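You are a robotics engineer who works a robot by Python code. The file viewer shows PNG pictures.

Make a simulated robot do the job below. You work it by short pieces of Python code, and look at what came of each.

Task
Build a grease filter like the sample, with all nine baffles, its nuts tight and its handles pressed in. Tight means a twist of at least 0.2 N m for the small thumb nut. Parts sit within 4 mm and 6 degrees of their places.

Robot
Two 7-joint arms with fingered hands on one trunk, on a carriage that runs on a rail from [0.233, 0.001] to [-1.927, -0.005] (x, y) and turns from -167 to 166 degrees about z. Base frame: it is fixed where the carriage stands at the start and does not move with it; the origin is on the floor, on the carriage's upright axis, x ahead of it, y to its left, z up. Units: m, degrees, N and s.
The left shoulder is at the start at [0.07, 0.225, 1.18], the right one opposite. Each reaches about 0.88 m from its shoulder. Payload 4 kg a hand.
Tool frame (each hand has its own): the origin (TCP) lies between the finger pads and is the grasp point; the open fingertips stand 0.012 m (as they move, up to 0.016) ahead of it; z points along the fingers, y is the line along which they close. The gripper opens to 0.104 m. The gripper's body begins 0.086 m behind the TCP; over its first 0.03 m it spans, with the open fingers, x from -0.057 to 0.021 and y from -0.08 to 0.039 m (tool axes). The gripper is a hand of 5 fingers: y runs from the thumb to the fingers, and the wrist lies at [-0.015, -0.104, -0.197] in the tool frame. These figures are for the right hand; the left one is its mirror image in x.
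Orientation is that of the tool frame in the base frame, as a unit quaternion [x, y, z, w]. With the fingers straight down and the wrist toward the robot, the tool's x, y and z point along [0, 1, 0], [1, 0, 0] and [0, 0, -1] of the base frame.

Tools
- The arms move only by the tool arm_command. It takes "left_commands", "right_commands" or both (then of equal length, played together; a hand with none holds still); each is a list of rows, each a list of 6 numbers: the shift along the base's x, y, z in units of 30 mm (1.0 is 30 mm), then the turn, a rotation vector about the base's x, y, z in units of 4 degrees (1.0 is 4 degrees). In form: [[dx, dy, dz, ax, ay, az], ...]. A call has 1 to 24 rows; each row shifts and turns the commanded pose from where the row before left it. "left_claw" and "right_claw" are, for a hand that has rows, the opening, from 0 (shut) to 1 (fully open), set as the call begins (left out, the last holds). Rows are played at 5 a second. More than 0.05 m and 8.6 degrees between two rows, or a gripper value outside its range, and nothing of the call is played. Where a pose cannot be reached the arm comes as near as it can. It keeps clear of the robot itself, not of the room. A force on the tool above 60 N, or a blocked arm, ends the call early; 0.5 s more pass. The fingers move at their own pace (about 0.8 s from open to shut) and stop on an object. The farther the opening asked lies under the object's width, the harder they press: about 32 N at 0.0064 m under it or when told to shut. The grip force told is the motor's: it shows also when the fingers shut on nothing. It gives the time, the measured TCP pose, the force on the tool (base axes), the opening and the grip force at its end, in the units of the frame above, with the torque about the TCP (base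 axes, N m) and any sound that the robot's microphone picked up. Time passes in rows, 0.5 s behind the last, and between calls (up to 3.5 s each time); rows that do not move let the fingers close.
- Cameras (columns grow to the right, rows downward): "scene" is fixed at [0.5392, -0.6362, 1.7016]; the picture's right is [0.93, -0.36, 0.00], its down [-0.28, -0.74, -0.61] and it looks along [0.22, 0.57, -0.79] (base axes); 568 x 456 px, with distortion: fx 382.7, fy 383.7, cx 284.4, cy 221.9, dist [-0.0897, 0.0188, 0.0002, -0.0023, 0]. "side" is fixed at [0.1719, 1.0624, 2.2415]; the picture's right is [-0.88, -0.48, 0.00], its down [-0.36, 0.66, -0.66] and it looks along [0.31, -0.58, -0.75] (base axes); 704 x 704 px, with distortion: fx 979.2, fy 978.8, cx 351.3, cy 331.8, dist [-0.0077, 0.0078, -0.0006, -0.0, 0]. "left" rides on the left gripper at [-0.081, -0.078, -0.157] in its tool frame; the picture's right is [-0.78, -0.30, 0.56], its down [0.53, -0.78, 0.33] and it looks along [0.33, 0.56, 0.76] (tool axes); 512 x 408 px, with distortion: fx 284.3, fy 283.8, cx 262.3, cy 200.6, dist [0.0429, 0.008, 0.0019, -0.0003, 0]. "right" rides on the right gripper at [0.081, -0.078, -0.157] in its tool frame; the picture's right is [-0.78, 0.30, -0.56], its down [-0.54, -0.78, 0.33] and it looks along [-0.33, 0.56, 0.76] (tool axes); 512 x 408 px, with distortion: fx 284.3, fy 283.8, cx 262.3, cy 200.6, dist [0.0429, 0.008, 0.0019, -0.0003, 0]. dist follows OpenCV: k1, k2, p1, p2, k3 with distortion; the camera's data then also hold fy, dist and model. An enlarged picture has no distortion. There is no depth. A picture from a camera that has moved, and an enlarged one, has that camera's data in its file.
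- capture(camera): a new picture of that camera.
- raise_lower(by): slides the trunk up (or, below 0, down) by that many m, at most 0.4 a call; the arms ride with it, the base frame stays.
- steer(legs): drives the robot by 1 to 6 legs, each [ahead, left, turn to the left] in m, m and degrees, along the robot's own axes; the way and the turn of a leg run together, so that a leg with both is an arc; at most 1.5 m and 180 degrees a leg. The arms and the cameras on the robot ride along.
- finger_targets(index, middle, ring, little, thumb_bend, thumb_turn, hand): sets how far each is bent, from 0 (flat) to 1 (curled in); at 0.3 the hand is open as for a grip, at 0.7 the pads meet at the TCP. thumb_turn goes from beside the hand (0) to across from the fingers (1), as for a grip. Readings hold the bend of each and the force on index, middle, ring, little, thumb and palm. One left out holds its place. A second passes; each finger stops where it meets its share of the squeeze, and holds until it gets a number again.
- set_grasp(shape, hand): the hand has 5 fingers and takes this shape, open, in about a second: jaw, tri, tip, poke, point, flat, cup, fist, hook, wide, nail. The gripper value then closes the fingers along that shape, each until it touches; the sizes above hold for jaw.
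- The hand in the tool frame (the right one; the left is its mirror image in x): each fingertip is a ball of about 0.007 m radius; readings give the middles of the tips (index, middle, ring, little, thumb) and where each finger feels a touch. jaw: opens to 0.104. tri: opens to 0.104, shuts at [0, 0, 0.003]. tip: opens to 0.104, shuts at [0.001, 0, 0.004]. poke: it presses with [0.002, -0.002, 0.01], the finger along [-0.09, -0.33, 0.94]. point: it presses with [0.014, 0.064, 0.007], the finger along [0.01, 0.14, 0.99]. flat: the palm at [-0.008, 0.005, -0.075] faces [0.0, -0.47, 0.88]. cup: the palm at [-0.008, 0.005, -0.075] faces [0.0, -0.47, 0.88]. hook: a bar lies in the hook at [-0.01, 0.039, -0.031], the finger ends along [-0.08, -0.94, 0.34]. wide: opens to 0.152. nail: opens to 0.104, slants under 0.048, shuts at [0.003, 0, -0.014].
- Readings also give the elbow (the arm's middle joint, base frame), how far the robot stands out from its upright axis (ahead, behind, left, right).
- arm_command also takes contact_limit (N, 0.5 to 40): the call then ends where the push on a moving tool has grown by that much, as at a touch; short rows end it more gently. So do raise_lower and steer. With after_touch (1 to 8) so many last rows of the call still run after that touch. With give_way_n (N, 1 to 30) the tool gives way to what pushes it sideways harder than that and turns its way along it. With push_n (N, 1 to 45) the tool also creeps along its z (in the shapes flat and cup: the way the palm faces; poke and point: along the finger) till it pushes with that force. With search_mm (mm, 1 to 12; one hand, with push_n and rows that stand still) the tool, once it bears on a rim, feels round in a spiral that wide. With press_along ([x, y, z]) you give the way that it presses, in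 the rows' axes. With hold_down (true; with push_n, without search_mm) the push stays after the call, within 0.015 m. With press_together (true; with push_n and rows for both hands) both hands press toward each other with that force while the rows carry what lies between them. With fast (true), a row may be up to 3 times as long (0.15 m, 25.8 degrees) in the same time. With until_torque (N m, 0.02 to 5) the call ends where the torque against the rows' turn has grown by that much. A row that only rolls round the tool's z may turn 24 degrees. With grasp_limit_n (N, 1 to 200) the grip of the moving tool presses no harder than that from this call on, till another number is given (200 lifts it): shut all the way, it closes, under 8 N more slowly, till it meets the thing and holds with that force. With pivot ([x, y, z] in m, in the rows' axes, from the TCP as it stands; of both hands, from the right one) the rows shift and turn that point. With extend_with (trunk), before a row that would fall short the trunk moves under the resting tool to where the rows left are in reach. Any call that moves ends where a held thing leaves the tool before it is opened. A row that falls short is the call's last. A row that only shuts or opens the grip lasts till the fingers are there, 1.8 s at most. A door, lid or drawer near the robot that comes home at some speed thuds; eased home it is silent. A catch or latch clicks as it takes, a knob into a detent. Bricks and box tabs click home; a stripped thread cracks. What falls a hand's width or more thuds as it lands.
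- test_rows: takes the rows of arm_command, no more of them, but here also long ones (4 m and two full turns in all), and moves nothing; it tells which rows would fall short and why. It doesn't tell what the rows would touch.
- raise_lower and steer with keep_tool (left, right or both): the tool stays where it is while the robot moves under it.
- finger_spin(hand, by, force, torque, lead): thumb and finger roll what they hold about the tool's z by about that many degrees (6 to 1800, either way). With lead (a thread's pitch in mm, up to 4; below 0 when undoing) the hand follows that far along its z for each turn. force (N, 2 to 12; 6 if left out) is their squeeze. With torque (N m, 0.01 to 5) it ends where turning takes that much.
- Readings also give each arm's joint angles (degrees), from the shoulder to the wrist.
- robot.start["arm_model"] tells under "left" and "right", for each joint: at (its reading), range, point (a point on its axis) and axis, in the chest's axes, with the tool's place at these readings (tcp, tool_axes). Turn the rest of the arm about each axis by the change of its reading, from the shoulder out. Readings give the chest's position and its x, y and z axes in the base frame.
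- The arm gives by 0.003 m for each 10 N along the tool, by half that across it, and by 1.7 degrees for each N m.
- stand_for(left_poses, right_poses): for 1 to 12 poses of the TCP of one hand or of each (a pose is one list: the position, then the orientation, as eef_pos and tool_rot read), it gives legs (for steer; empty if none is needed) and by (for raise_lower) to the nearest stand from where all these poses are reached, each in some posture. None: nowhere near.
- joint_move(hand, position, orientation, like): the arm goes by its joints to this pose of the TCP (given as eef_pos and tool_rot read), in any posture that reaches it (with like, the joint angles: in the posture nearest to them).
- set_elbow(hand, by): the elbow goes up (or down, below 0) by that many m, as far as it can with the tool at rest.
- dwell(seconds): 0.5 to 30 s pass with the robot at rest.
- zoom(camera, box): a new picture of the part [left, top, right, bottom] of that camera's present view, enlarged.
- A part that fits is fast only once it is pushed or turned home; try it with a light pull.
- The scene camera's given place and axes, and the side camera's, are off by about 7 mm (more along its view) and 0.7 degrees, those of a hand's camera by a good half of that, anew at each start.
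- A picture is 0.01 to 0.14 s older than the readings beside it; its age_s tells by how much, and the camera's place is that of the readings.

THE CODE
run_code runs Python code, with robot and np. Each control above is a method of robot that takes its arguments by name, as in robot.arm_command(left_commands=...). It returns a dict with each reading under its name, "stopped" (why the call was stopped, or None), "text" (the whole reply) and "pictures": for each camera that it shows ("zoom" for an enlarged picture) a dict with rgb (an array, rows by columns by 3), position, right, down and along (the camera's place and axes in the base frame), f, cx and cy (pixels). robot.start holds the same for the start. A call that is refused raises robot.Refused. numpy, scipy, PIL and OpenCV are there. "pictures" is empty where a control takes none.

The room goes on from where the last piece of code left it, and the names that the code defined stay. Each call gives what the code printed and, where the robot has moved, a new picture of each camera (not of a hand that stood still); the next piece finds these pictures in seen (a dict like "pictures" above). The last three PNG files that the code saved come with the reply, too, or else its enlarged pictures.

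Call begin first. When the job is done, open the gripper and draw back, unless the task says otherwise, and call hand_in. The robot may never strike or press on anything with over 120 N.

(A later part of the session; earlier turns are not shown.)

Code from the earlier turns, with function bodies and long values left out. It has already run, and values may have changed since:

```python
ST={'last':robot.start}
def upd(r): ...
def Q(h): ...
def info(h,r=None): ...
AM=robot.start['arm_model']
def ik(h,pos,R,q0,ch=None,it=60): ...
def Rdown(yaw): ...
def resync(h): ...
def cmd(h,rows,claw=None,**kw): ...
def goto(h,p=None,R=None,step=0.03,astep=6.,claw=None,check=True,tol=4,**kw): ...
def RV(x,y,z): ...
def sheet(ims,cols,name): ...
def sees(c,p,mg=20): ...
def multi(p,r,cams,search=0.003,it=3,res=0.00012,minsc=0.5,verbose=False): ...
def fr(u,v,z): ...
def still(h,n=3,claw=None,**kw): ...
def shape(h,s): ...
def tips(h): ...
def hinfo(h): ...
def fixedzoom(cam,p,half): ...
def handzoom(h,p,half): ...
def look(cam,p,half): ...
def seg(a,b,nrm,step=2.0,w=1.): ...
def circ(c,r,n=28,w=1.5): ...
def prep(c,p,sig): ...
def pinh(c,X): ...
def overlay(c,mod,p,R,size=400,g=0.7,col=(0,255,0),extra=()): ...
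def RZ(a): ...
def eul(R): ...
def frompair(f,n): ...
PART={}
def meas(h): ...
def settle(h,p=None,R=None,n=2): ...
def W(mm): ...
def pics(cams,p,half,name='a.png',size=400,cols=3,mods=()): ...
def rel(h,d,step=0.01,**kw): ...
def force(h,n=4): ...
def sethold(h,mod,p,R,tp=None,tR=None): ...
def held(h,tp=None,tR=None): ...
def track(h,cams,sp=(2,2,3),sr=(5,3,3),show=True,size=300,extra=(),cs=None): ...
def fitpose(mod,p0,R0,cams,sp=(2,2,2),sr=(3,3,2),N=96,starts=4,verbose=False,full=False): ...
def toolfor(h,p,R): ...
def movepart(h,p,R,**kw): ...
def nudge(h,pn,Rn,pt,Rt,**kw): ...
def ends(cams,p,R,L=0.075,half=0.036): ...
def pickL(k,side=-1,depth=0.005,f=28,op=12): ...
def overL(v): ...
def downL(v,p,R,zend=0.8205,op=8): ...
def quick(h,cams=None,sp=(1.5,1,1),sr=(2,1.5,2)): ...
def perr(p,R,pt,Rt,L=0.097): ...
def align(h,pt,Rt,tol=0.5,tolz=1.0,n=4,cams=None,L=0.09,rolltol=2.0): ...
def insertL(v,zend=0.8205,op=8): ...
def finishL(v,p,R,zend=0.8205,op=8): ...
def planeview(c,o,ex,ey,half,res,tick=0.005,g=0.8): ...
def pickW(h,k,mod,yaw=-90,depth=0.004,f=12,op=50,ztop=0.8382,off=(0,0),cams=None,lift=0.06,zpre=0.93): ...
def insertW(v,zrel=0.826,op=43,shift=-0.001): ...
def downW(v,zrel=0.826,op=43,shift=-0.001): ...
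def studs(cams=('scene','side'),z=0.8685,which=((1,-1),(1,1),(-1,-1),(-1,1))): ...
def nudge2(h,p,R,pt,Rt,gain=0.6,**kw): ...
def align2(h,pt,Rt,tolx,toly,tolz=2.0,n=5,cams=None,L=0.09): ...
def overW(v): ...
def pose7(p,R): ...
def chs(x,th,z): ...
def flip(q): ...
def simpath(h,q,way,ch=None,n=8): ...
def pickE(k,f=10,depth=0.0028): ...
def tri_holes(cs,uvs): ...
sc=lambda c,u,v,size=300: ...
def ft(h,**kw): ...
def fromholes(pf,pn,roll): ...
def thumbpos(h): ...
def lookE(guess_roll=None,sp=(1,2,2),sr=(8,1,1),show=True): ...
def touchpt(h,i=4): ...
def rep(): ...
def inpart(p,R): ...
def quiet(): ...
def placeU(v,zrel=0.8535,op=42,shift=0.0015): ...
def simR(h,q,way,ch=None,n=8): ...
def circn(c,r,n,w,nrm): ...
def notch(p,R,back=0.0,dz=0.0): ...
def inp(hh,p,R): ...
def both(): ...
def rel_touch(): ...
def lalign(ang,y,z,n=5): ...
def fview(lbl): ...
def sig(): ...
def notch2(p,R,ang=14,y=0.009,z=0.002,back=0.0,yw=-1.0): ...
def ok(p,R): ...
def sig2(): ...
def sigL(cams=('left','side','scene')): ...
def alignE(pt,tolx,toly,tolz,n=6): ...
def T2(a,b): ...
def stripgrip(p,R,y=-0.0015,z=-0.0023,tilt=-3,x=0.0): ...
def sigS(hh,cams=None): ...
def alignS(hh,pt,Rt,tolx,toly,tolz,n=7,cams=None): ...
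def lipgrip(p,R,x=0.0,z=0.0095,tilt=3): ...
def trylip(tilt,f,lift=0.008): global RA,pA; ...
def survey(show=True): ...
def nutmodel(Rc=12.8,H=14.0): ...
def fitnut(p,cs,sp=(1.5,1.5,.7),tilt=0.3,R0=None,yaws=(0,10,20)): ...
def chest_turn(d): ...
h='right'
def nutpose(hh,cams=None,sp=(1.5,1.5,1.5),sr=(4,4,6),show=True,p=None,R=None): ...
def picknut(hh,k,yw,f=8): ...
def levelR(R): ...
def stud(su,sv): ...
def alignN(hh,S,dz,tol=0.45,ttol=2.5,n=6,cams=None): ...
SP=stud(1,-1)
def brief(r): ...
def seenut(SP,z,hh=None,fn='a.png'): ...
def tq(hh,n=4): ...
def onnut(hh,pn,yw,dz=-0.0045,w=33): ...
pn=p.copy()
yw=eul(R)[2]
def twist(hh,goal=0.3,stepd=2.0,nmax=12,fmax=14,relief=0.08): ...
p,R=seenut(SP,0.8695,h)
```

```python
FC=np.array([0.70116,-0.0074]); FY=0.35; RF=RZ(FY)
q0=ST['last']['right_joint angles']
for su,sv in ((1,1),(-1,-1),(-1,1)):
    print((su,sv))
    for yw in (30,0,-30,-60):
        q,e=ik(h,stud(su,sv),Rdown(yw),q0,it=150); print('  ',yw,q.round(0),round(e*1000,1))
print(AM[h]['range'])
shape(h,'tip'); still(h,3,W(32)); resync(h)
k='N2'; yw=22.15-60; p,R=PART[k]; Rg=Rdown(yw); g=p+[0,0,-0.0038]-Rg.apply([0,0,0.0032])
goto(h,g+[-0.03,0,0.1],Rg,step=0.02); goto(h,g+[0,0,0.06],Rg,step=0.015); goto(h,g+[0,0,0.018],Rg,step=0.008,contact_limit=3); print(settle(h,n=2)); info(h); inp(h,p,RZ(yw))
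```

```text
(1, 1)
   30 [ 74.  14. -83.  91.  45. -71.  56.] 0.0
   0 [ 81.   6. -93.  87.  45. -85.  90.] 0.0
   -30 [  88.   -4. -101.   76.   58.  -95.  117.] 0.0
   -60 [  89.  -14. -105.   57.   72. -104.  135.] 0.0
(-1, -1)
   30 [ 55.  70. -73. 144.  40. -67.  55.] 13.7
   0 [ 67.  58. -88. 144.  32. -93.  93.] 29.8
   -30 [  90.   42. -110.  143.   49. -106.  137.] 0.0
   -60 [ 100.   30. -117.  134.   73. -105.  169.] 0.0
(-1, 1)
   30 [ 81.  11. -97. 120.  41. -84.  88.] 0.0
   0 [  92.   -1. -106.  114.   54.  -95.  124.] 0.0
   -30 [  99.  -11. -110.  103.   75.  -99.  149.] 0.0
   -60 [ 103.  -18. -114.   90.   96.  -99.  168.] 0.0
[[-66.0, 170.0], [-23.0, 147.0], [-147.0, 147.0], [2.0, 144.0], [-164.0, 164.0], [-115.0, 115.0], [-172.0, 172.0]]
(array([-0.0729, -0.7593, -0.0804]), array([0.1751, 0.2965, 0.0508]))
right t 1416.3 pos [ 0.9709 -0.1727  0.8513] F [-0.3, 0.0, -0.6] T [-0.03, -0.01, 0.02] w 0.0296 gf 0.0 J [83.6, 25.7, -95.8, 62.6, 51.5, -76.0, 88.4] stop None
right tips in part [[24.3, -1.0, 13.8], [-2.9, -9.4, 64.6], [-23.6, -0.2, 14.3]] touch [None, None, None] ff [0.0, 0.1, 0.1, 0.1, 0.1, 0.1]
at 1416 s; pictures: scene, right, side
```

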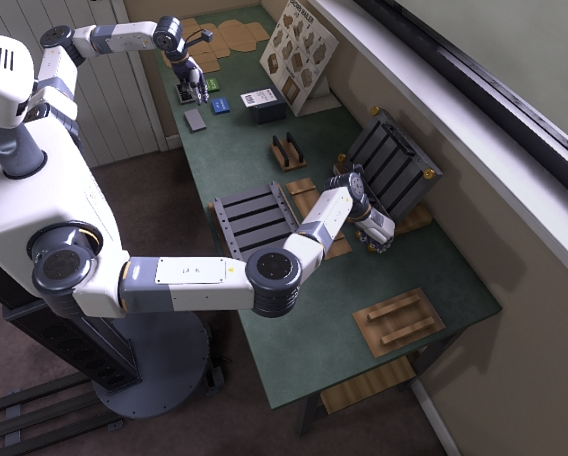

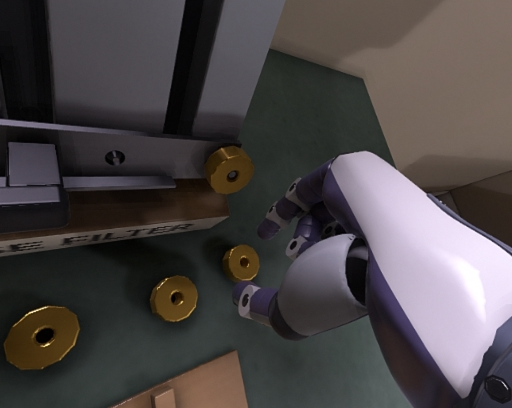

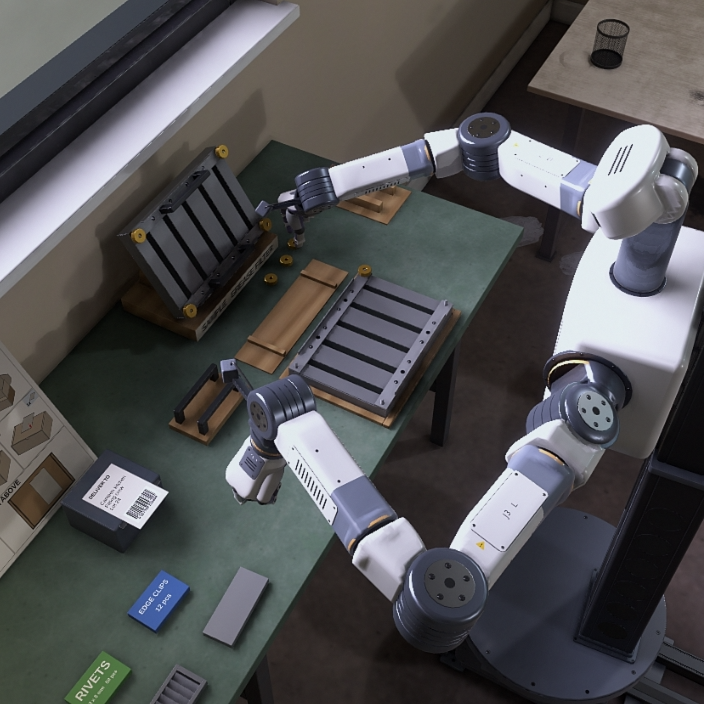

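```python
p,R=picknut(h,'N2',yw)
```

```text
right tips in part [[11.7, -21.9, -3.7], [-9.1, -2.5, 47.2], [-11.4, 20.0, -3.2]] touch [None, None, None] ff [0.1, 0.0, 0.0, 0.1, 0.0, 0.1]
right tips in part [[10.3, -15.5, -4.4], [-8.3, -3.7, 58.3], [-8.5, 13.3, -2.9]] touch [[6.8, -12.2, -4.0], None, [-6.2, 9.7, -2.9]] ff [7.2, 0.0, 0.1, 0.0, 7.2, 0.0]
  nut [ 0.9746 -0.1736  0.8438] [ 0.52  5.54 17.33] [0.6 0.2 0.2] in tool [-0.8  2.3  1.8]
right tips in part [[9.5, -12.4, -1.9], [-14.7, -0.4, 59.2], [-10.3, 16.0, -1.9]] touch [[6.9, -8.2, -1.8], None, [-7.6, 12.5, -2.5]] ff [7.1, 0.1, 0.1, 0.0, 7.1, 0.1]
at 1422 s; pictures: scene, right, side, a.png
```

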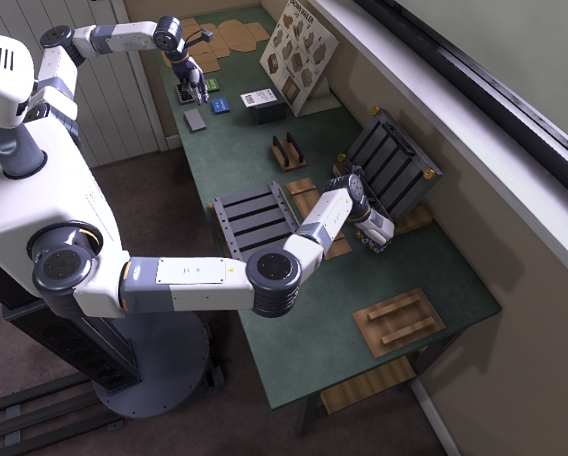

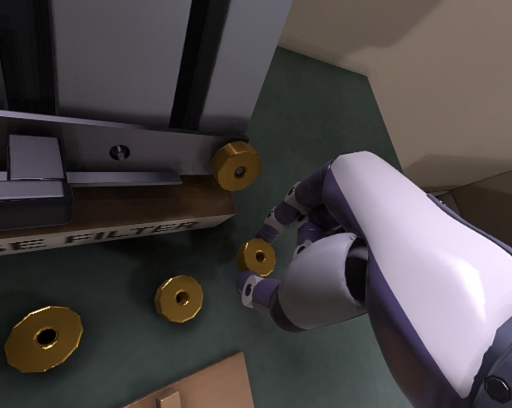

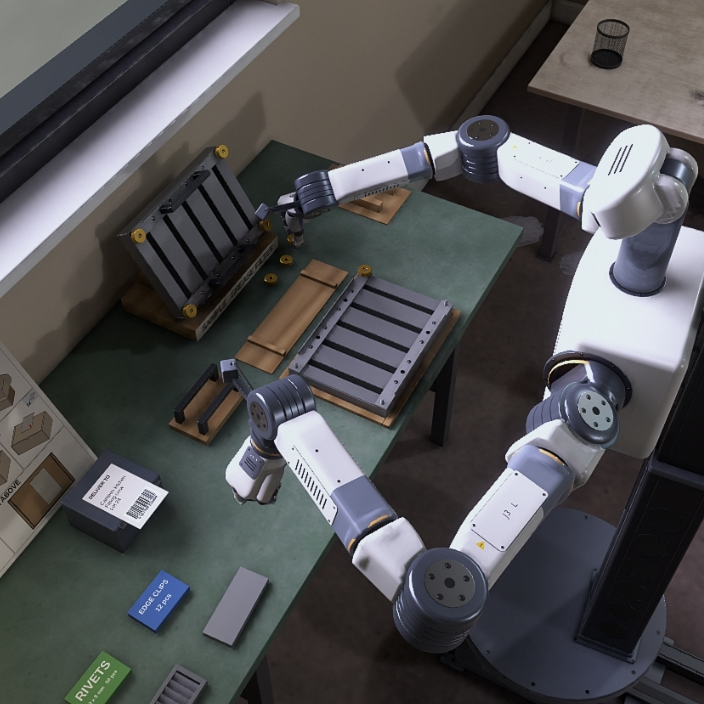

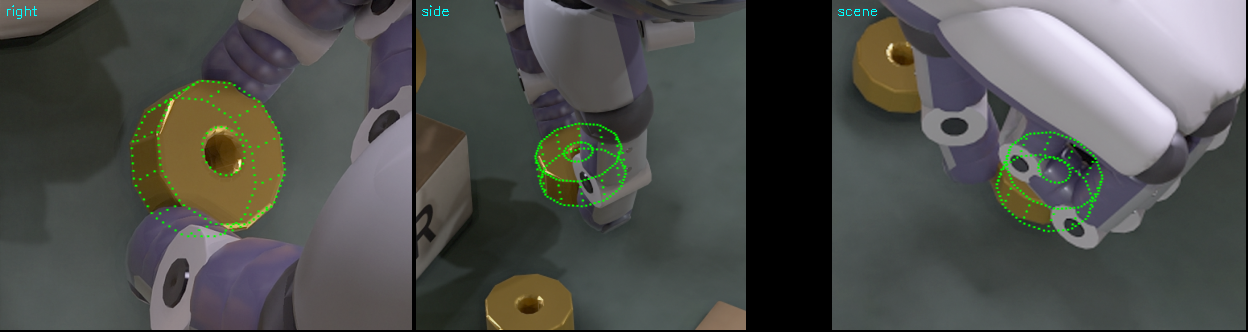

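```python
o=studs(which=((1,1),)); SP=stud(1,1); print(SP,o)
rel(h,[-0.01,0,0.06],0.012); goto(h,[0.88,-0.05,0.93],Rdown(-15),step=0.02,astep=4)
goto(h,SP+[0,0,0.05],Rdown(10),step=0.02,astep=4); goto(h,SP+[0,0,0.032],Rdown(10),step=0.008); print(settle(h,n=1))
pp,RR=held(h,*meas(h)); p,R=nutpose(h,p=pp,R=RZ(eul(RR)[2])); inp(h,p,R); info(h)
```

```text
(1, 1)  sc(-0.1,-0.3|0.7) si(-0.1,0.1|0.6)
[0.7883 0.1281 0.8685] {(1, 1): array([-0.0001, -0.0001])}
(array([-0.0328,  1.1622, -0.45  ]), array([-0.1733,  0.1268,  0.0594]))
  nut [0.7889 0.1288 0.9011] [ 1.01 -0.1  70.46] [0.4 0.7 0.5] in tool [-0.6  0.5 -1.1]
right tips in part [[8.7, -14.9, -5.6], [-8.3, -0.6, 57.5], [-8.3, 15.1, -4.0]] touch [[6.5, -10.5, -4.7], None, [-5.7, 10.2, -5.1]] ff [7.2, 0.1, 0.1, 0.1, 7.2, 0.0]
right t 1430.5 pos [0.788  0.1287 0.8997] F [0.1, 0.0, -0.2] T [-0.02, 0.0, 0.0] w 0.0207 gf 8.1 J [87.7, 9.1, -94.5, 90.9, 51.0, -78.5, 82.3] stop None
at 1431 s; pictures: scene, right, side, a.png
```

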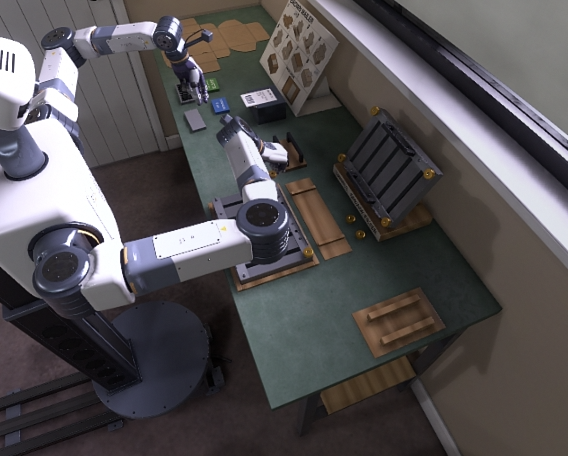

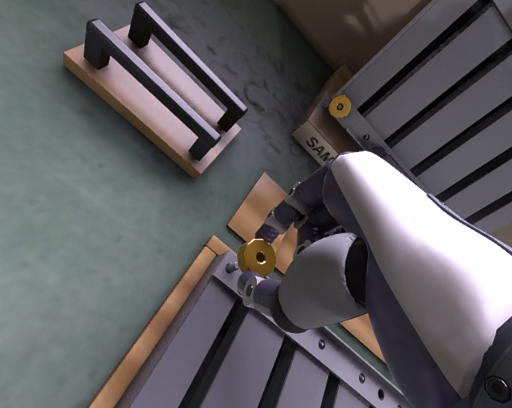

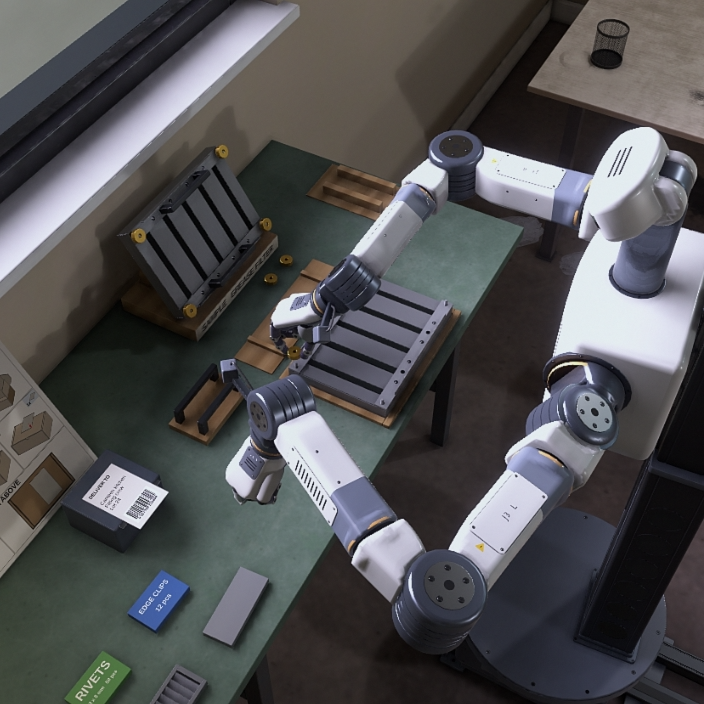

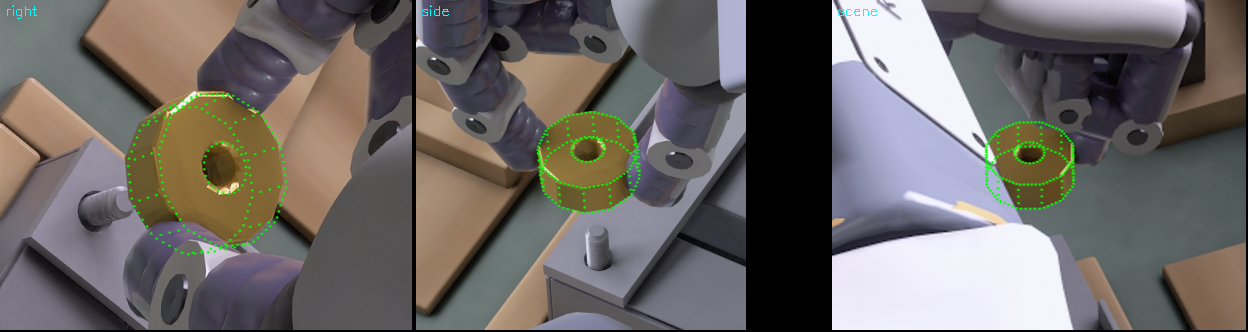

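```python
p,R=alignN(h,SP,0.005,tol=0.8,cams=['side','scene'])
r=rel(h,[0,0,-0.016],0.0015,contact_limit=2.5); still(h,2); info(h)
p,R=nutpose(h,['side','scene']); inp(h,p,R); print((p-SP)*1000)
```

```text
nut [0.789  0.1288 0.9013] [ 1.74  1.5  70.53] [0.7 0.5] in tool [-0.6  0.6 -1.3]
  err [ 0.1  0.5 13.8] tilt 2.3
  nut [0.788  0.1288 0.8876] [ 0.7   0.12 68.6 ] [0.7 0.6] in tool [-0.3  1.1 -0.6]
  err [-0.5  0.7  0.1] tilt 0.7
STOPPED stopped in row 11 (right hand): the force on the tool changed by as much as was asked; the commanded pose now lies on the row's line, as far along as the tool got
right t 1436.0 pos [0.7864 0.1274 0.873 ] F [0.6, -0.3, 0.8] T [-0.01, 0.01, 0.0] w 0.0212 gf 8.3 J [84.7, 9.4, -96.4, 91.5, 46.0, -76.8, 84.9] stop None
  nut [0.7884 0.1281 0.8733] [ 0.87  0.68 70.  ] [0.7 0.5] in tool [-0.3  1.6 -0.9]
right tips in part [[8.2, -14.1, -4.9], [-10.9, 1.2, 57.4], [-8.9, 15.6, -4.8]] touch [[6.7, -9.7, -4.2], None, [-6.2, 10.3, -4.5]] ff [7.6, 0.1, 0.0, 0.0, 7.4, 0.1]
[ 0.0762 -0.0794  4.8217]
at 1436 s; pictures: scene, right, side, a.png
```

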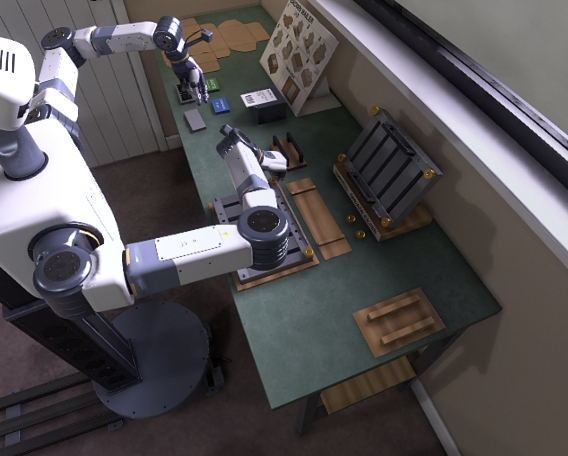

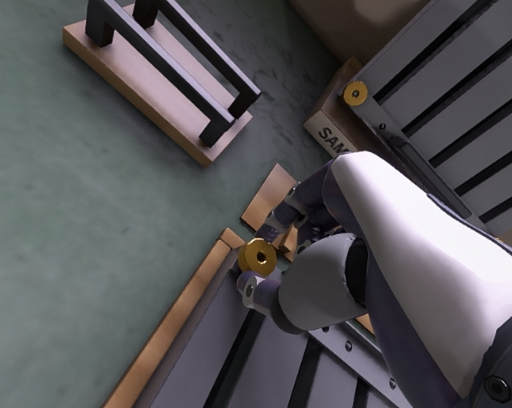

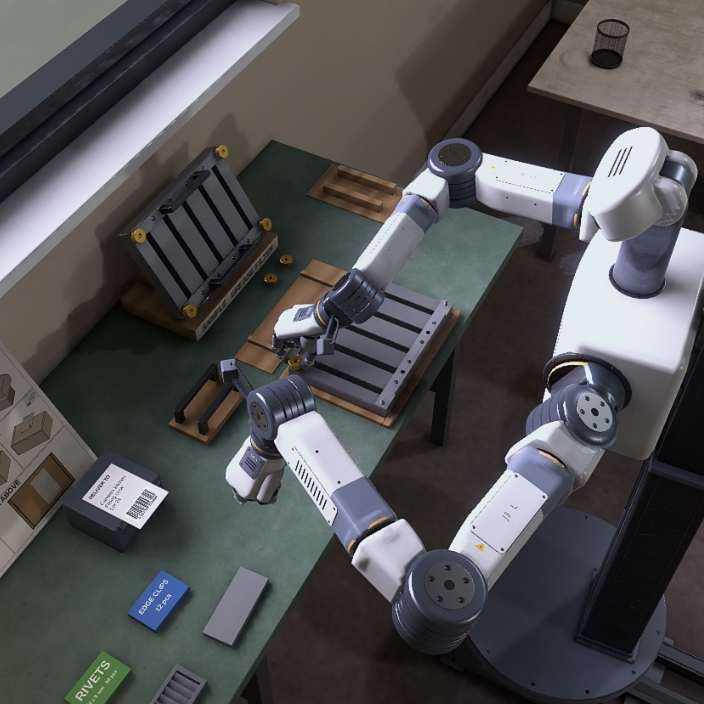

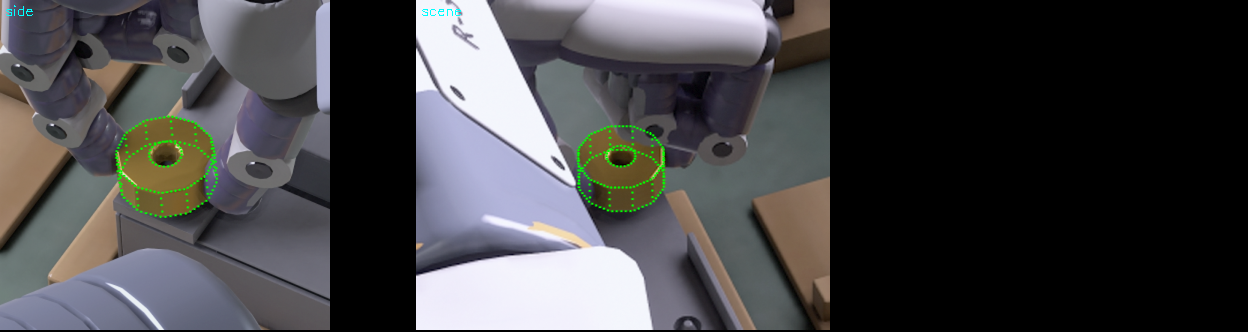

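```python
r=upd(robot.finger_spin(hand=h,by=720,force=6,lead=1.2)); brief(r); resync(h); info(h,r)
still(h,2); p,R=seenut(SP,0.871)
```

```text
time: 1470.0 | fingers rolled: 723.0 | strokes: 17
right t 1470.0 pos [0.7876 0.1274 0.8697] F [0.3, 0.1, -0.3] T [-0.01, 0.0, 0.01] w 0.0234 gf 0.0 J [84.5, 9.3, -96.5, 91.3, 45.8, -76.6, 84.9] stop None
  nut [0.7883 0.1281 0.8708] [ 0.05  0.67 13.3 ] [0.78 0.5 ]
at 1471 s; pictures: scene, right, side, a.png
```

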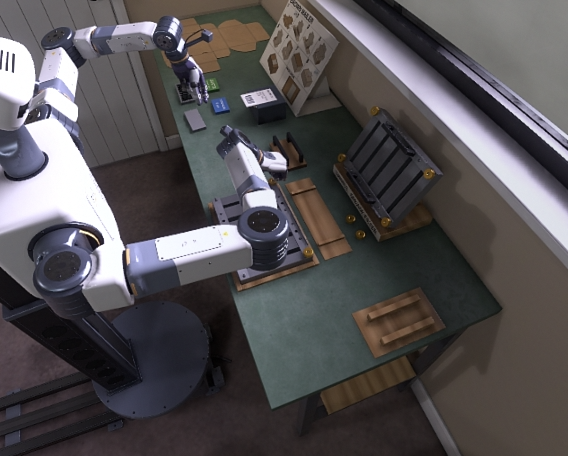

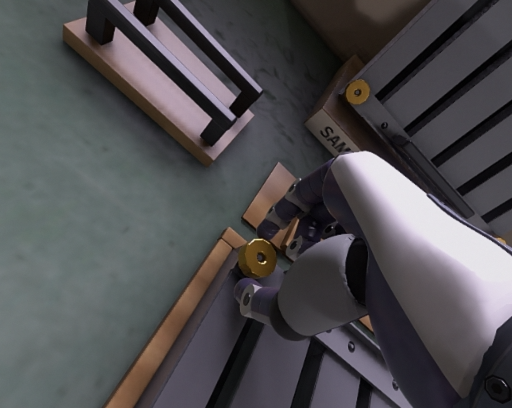

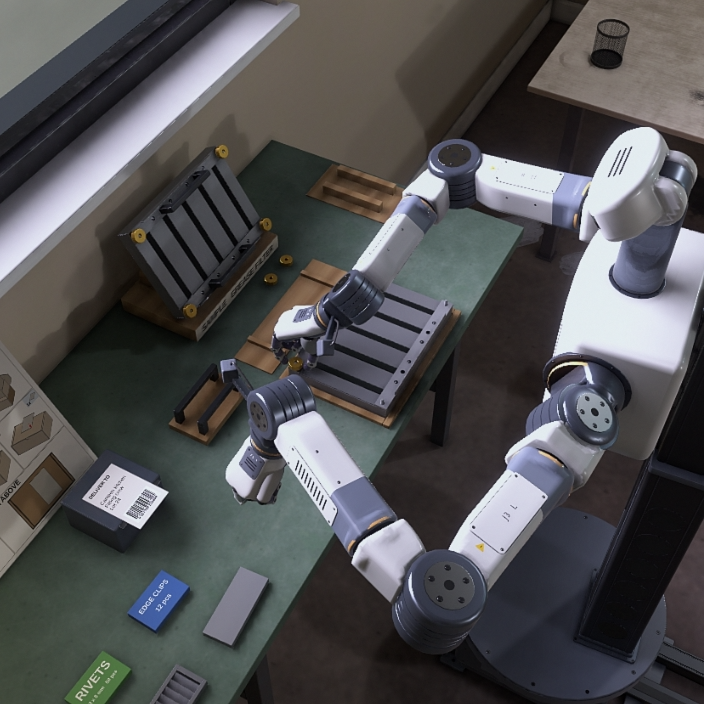

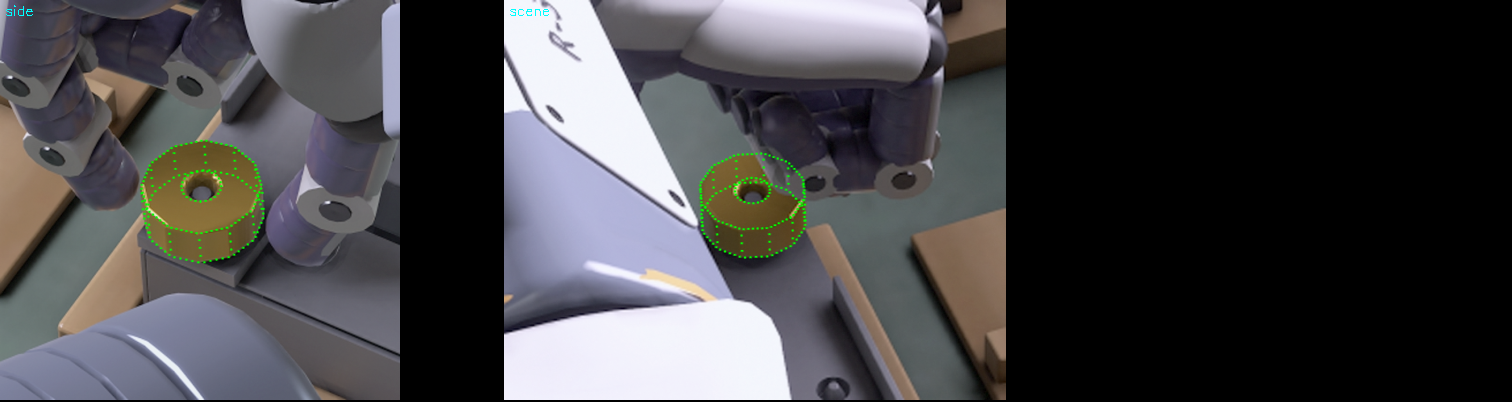

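```python
r=upd(robot.finger_spin(hand=h,by=600,force=8,lead=0.8)); brief(r); resync(h); info(h,r)
still(h,2); p,R=seenut(SP,0.870)
```

```text
time: 1511.0 | fingers rolled: 600.0 | strokes: 15
right t 1511.0 pos [0.7897 0.1257 0.8674] F [0.6, -0.2, 0.7] T [0.0, -0.01, 0.01] w 0.0283 gf 0.0 J [70.6, -5.0, -78.9, 74.8, 31.3, -110.8, 108.3] stop None
  nut [0.7877 0.1293 0.8711] [-0.58  0.5  -2.5 ] [0.51 0.23]
at 1512 s; pictures: scene, right, side, a.png
```

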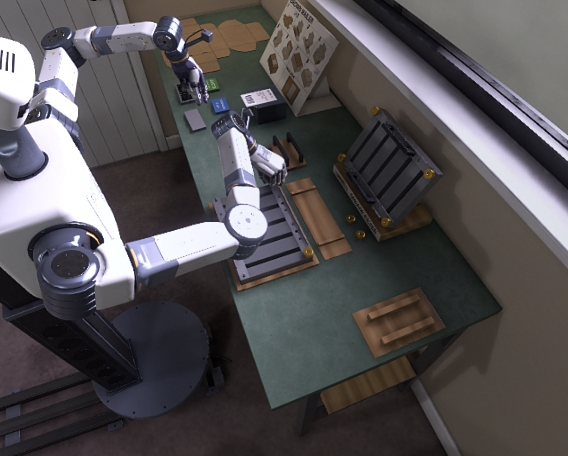

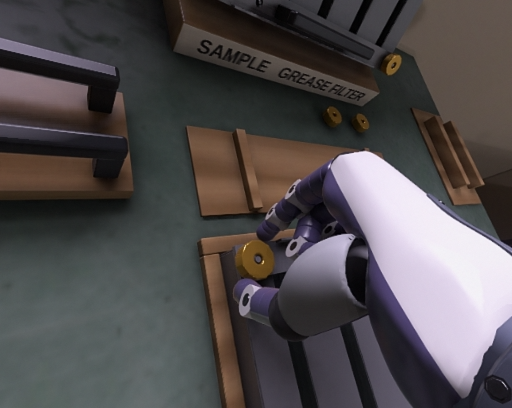

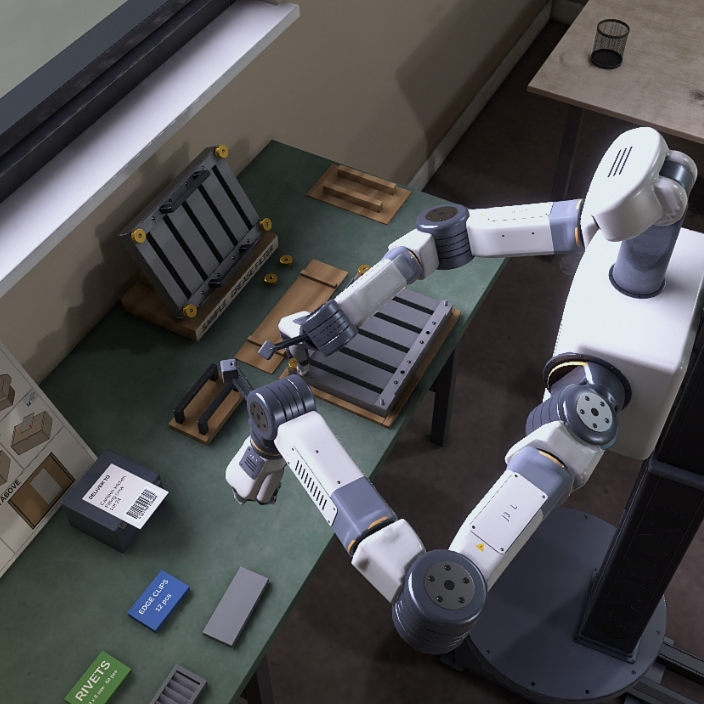

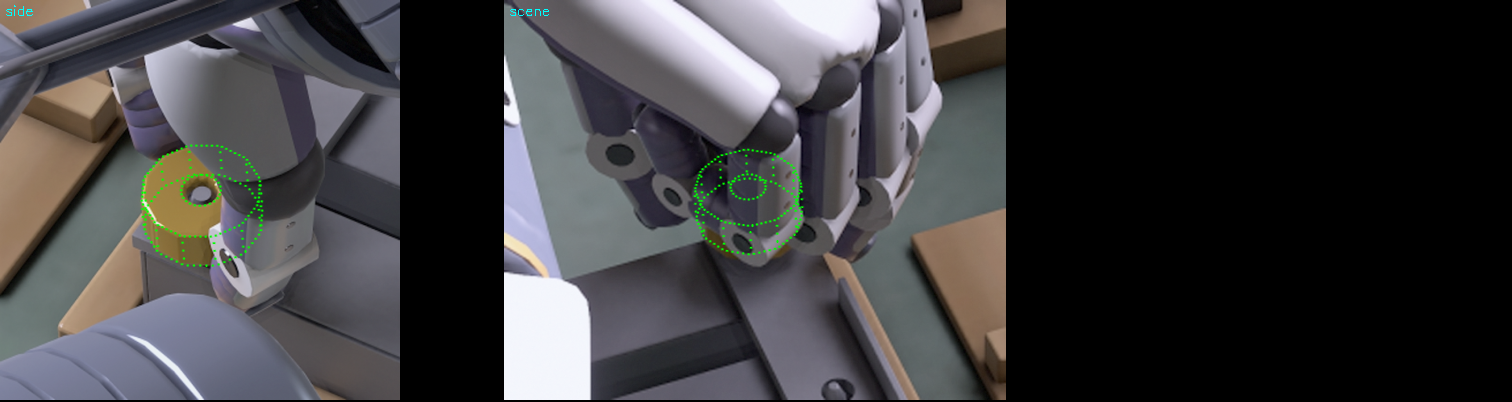

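```python
still(h,3,W(34)); resync(h); r=rel(h,[0,0,0.04],0.008,contact_limit=6); assert not r['stopped']
goto(h,SP+[0,0,0.05],Rdown(30),step=0.01,astep=7); shape(h,'tri'); still(h,4,W(34)); resync(h)
p,R=seenut(SP,0.8695,h); info(h)
```

```text
nut [0.788  0.1285 0.8699] [ 0.37  0.38 24.44] [0.71 0.18 0.82]
right t 1520.3 pos [0.7873 0.1312 0.919 ] F [-0.4, -1.2, -0.6] T [0.01, -0.03, -0.01] w 0.034 gf 0.1 J [84.0, 14.0, -86.5, 92.9, 53.3, -71.4, 58.7] stop None
at 1520 s; pictures: scene, right, side, a.png
```

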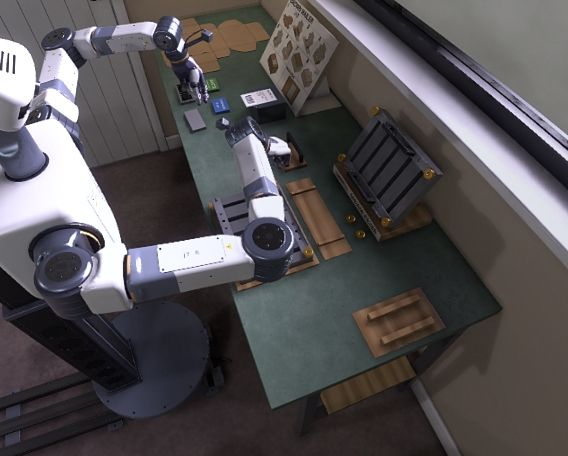

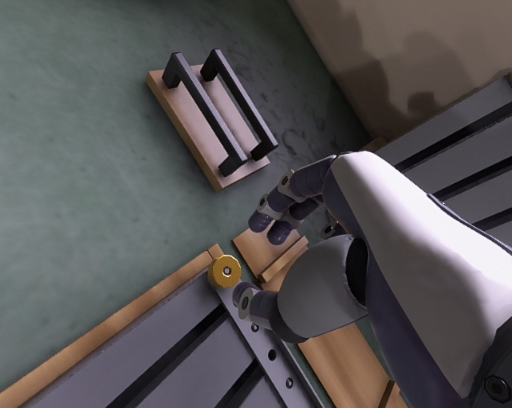

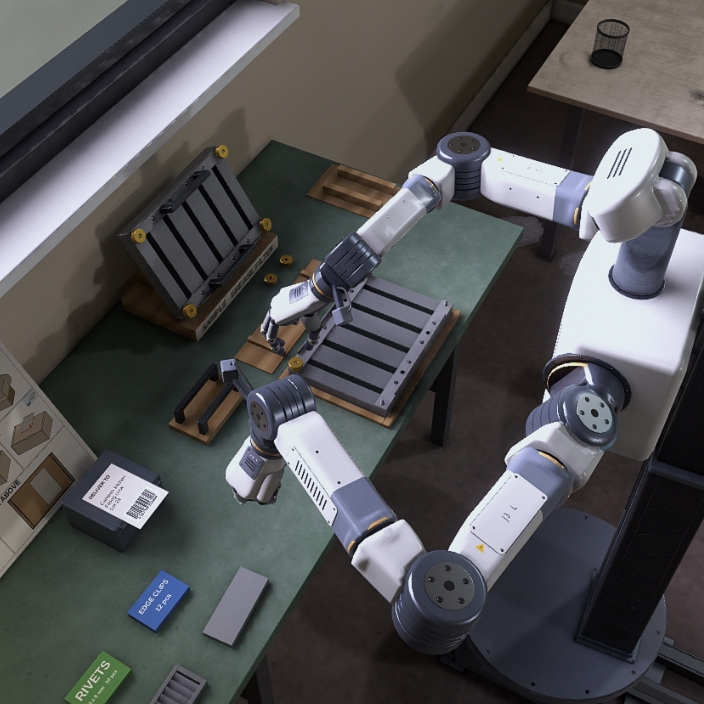

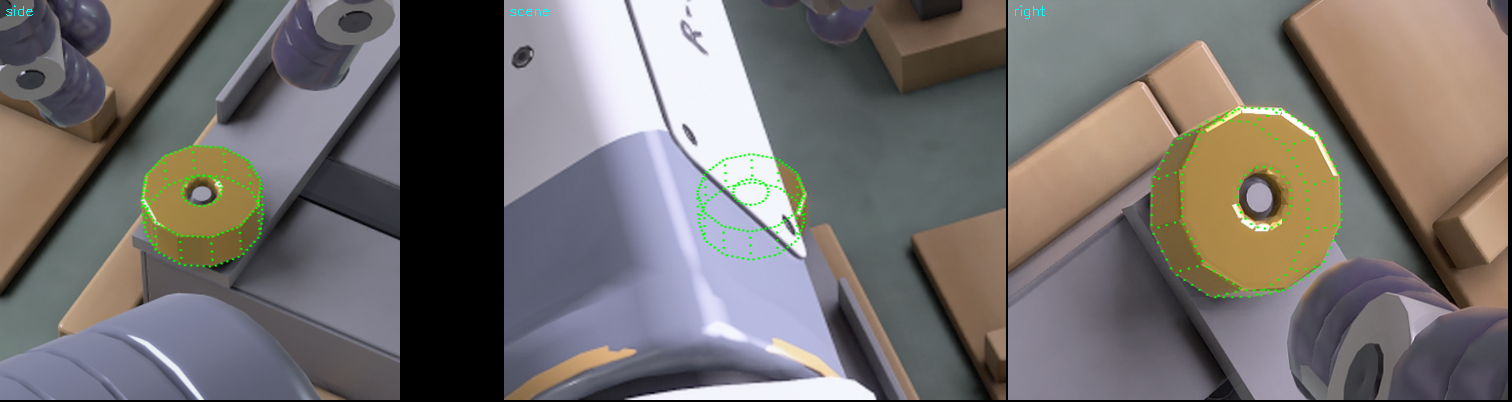

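```python
def tighten(hh,pn,yw,maxdeg=60,goal=0.31,f=30):
    onnut(hh,pn,yw,w=34,dz=-0.004)
    still(hh,7,0.0,grasp_limit_n=10); still(hh,3,0.0,grasp_limit_n=f); print(tq(hh,2)); inp(hh,pn,RZ(yw))
    o=twist(hh,goal,3.0,int(maxdeg/3),relief=0.06)
    T,F=tq(hh,5); print('hold',T,F); inp(hh,pn,RZ(yw)); print('yaw',eul(Q(hh)*Rdown(0).inv())); return T[2]
pn=np.array([SP[0],SP[1],0.8694]); T=tighten(h,pn,eul(R)[2]+30)
p,R=seenut(SP,0.8695,h)
```

```text
right tips in part [[24.3, 7.5, -5.1], [24.0, -10.6, -4.7], [-24.6, 0.1, -3.5]] touch [None, None, None] ff [0.0, 0.0, 0.0, 0.1, 0.0, 0.1]
(array([ 0.005,  0.005, -0.115]), array([ 0.8, -2. ,  0. ]))
right tips in part [[13.8, 7.9, -5.1], [13.1, -9.6, -2.7], [-15.8, -0.1, -3.8]] touch [[11.1, 7.1, -5.0], [10.4, -7.4, -3.5], [-12.9, 0.2, -3.4]] ff [15.5, 18.1, 0.0, 0.0, 30.1, 0.0]
0 Tz -0.06 F [ 0.4 -3.1 -0.4] tipx [ 9.1 -8.4  1.1] y [ 14.1  13.5 -17. ] z [4.6 2.1 2.9] ff 14.2 17.6 29.4 []
1 Tz -0.04 F [-0.9 -3.3  0.8] tipx [11.3 -8.4  0. ] y [ 13.7  13.5 -16.9] z [3.2 2.1 2.7] ff 14.0 16.0 29.6 []
2 Tz 0.03 F [ 0.3 -1.6  0.3] tipx [11.3 -8.4  0.6] y [ 14.4  13.5 -16.5] z [3.4 2.1 3.2] ff 15.2 15.7 28.4 []
3 Tz -0.01 F [ 1.  -3.8  0.2] tipx [15.5 -8.   2.2] y [ 13.3  12.6 -16.1] z [3.5 3.5 3.2] ff 14.9 12.9 27.9 []
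4 Tz 0.09 F [ 0.7 -2.3  0. ] tipx [11.9 -8.   1.4] y [ 13.9  12.6 -15.8] z [4.  3.5 3. ] ff 18.9 17.1 29.1 []
5 Tz 0.17 F [ 1.8 -1.5  0.2] tipx [11.7 -7.6  0.3] y [ 14.2  13.5 -15.4] z [3.9 3.1 2.5] ff 22.1 17.6 29.5 []
6 Tz 0.225 F [ 0.6 -1.9  0.7] tipx [11.1 -7.6  1.4] y [ 14.2  13.5 -16.2] z [4.1 3.1 1.5] ff 25.2 16.8 30.4 []
7 Tz -0.105 F [-0.4 -9.2  0.6] tipx [ 10.7 -10.3   7.5] y [ 18.2   5.2 -16.1] z [5.3 0.4 1.8] ff 22.4 21.4 30.3 []
8 Tz 0.08 F [ 6.6 13.  -3.8] tipx [ 6.8 -8.5  0.6] y [-1.1  7.2 18.9] z [ 0.6  3.8 -8.4] ff 8.7 16.8 0.0 []
hold [ 0.086 -0.018  0.06 ] [ 6.2 11.7 -2.6]
right tips in part [[9.6, 9.0, 0.1], [8.7, -8.4, -3.2], [24.7, -5.0, 11.0]] touch [[11.4, 5.1, -2.4], [12.1, -7.2, -1.1], None] ff [8.0, 16.5, 0.0, 0.0, 0.1, 0.0]
yaw [ 0.45 -0.53 27.89]
  nut [0.7876 0.1259 0.8692] [0.9  0.31 1.12] [0.44 0.32 0.47]
at 1545 s; pictures: scene, right, side, a.png
```

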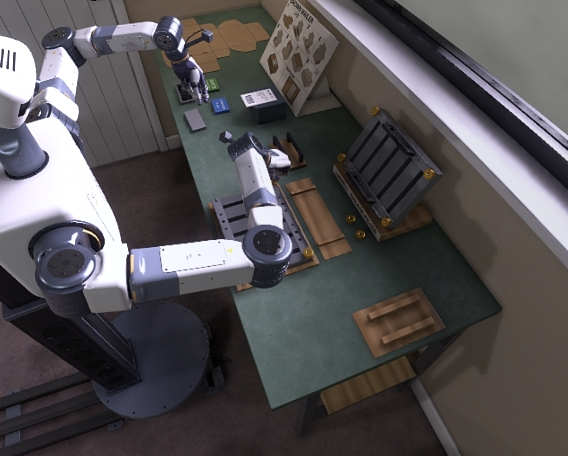

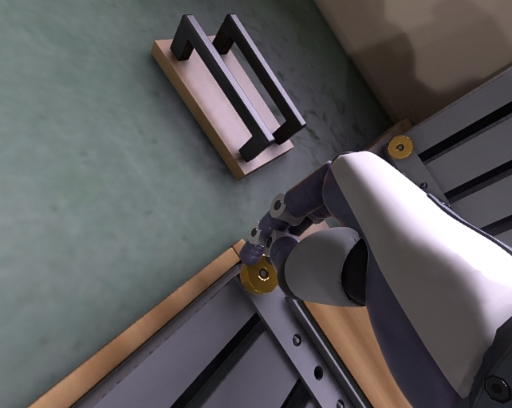

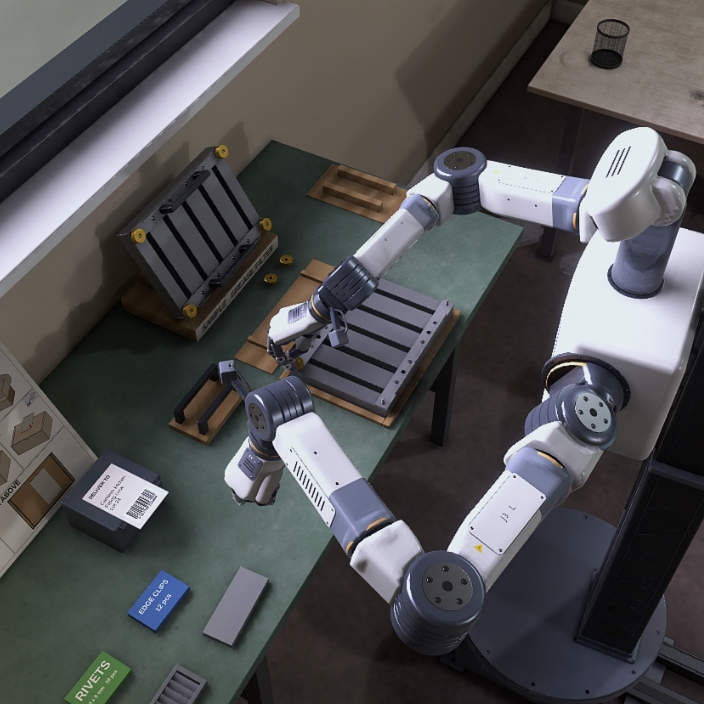

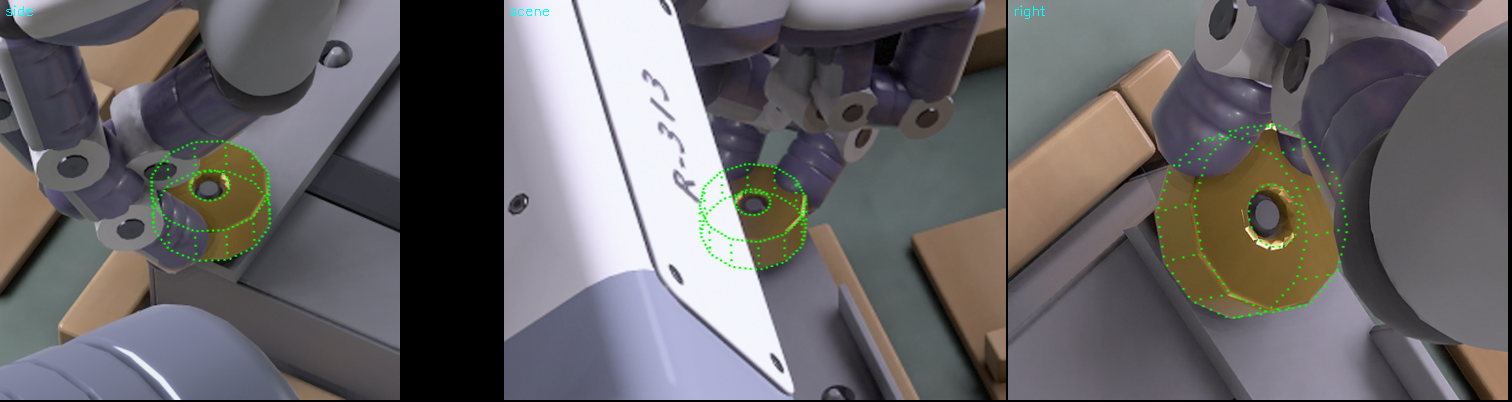

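```python
ft(h,index=0.55,middle=0.55); info(h); hinfo(h); resync(h)
r=rel(h,[0,0,0.04],0.008); print(r['stopped'])
if r['stopped']: rel(h,[0,0,0.03],0.008)
shape(h,'tri'); still(h,4,W(34)); resync(h)
goto(h,SP+[0,0,0.06],Rdown(10),step=0.01,astep=7); still(h,2)
o=studs(); p,R=seenut(SP,0.8695,h)
```

```text
right t 1546.7 pos [0.7896 0.1295 0.8701] F [0.0, 0.3, 0.7] T [0.03, -0.01, 0.03] w 0.0059 gf 0.1 J [78.7, 13.6, -88.7, 91.4, 46.8, -68.8, 61.9] stop None
fingers w 0.0059 gf 0.1 bend [0.57, 0.55, 1.0, 1.0, 0.88, 1.0] ff [0.0, 0.1, 0.0, 0.1, 0.1, 0.1] tips [[8.2, 23.2, 3.6], [-9.6, 26.1, 4.7], [-24.6, -3.8, -66.4], [-36.7, -6.2, -71.1], [-0.1, 26.7, -15.7]]
None
(1, -1)  sc(-1.4,-2.0|1.4)
(1, 1)  si(-0.6,-1.9|1.5)
(-1, -1)  sc(-1.3,-1.5|0.6) si(-1.5,-1.1|0.9)
(-1, 1)  sc(-0.3,-1.8|0.7) si(-0.5,-1.3|0.7)
  nut [0.788  0.1261 0.8691] [ 0.73 -0.36  3.17] [0.78 0.41 0.71]
at 1553 s; pictures: scene, right, side, a.png
```

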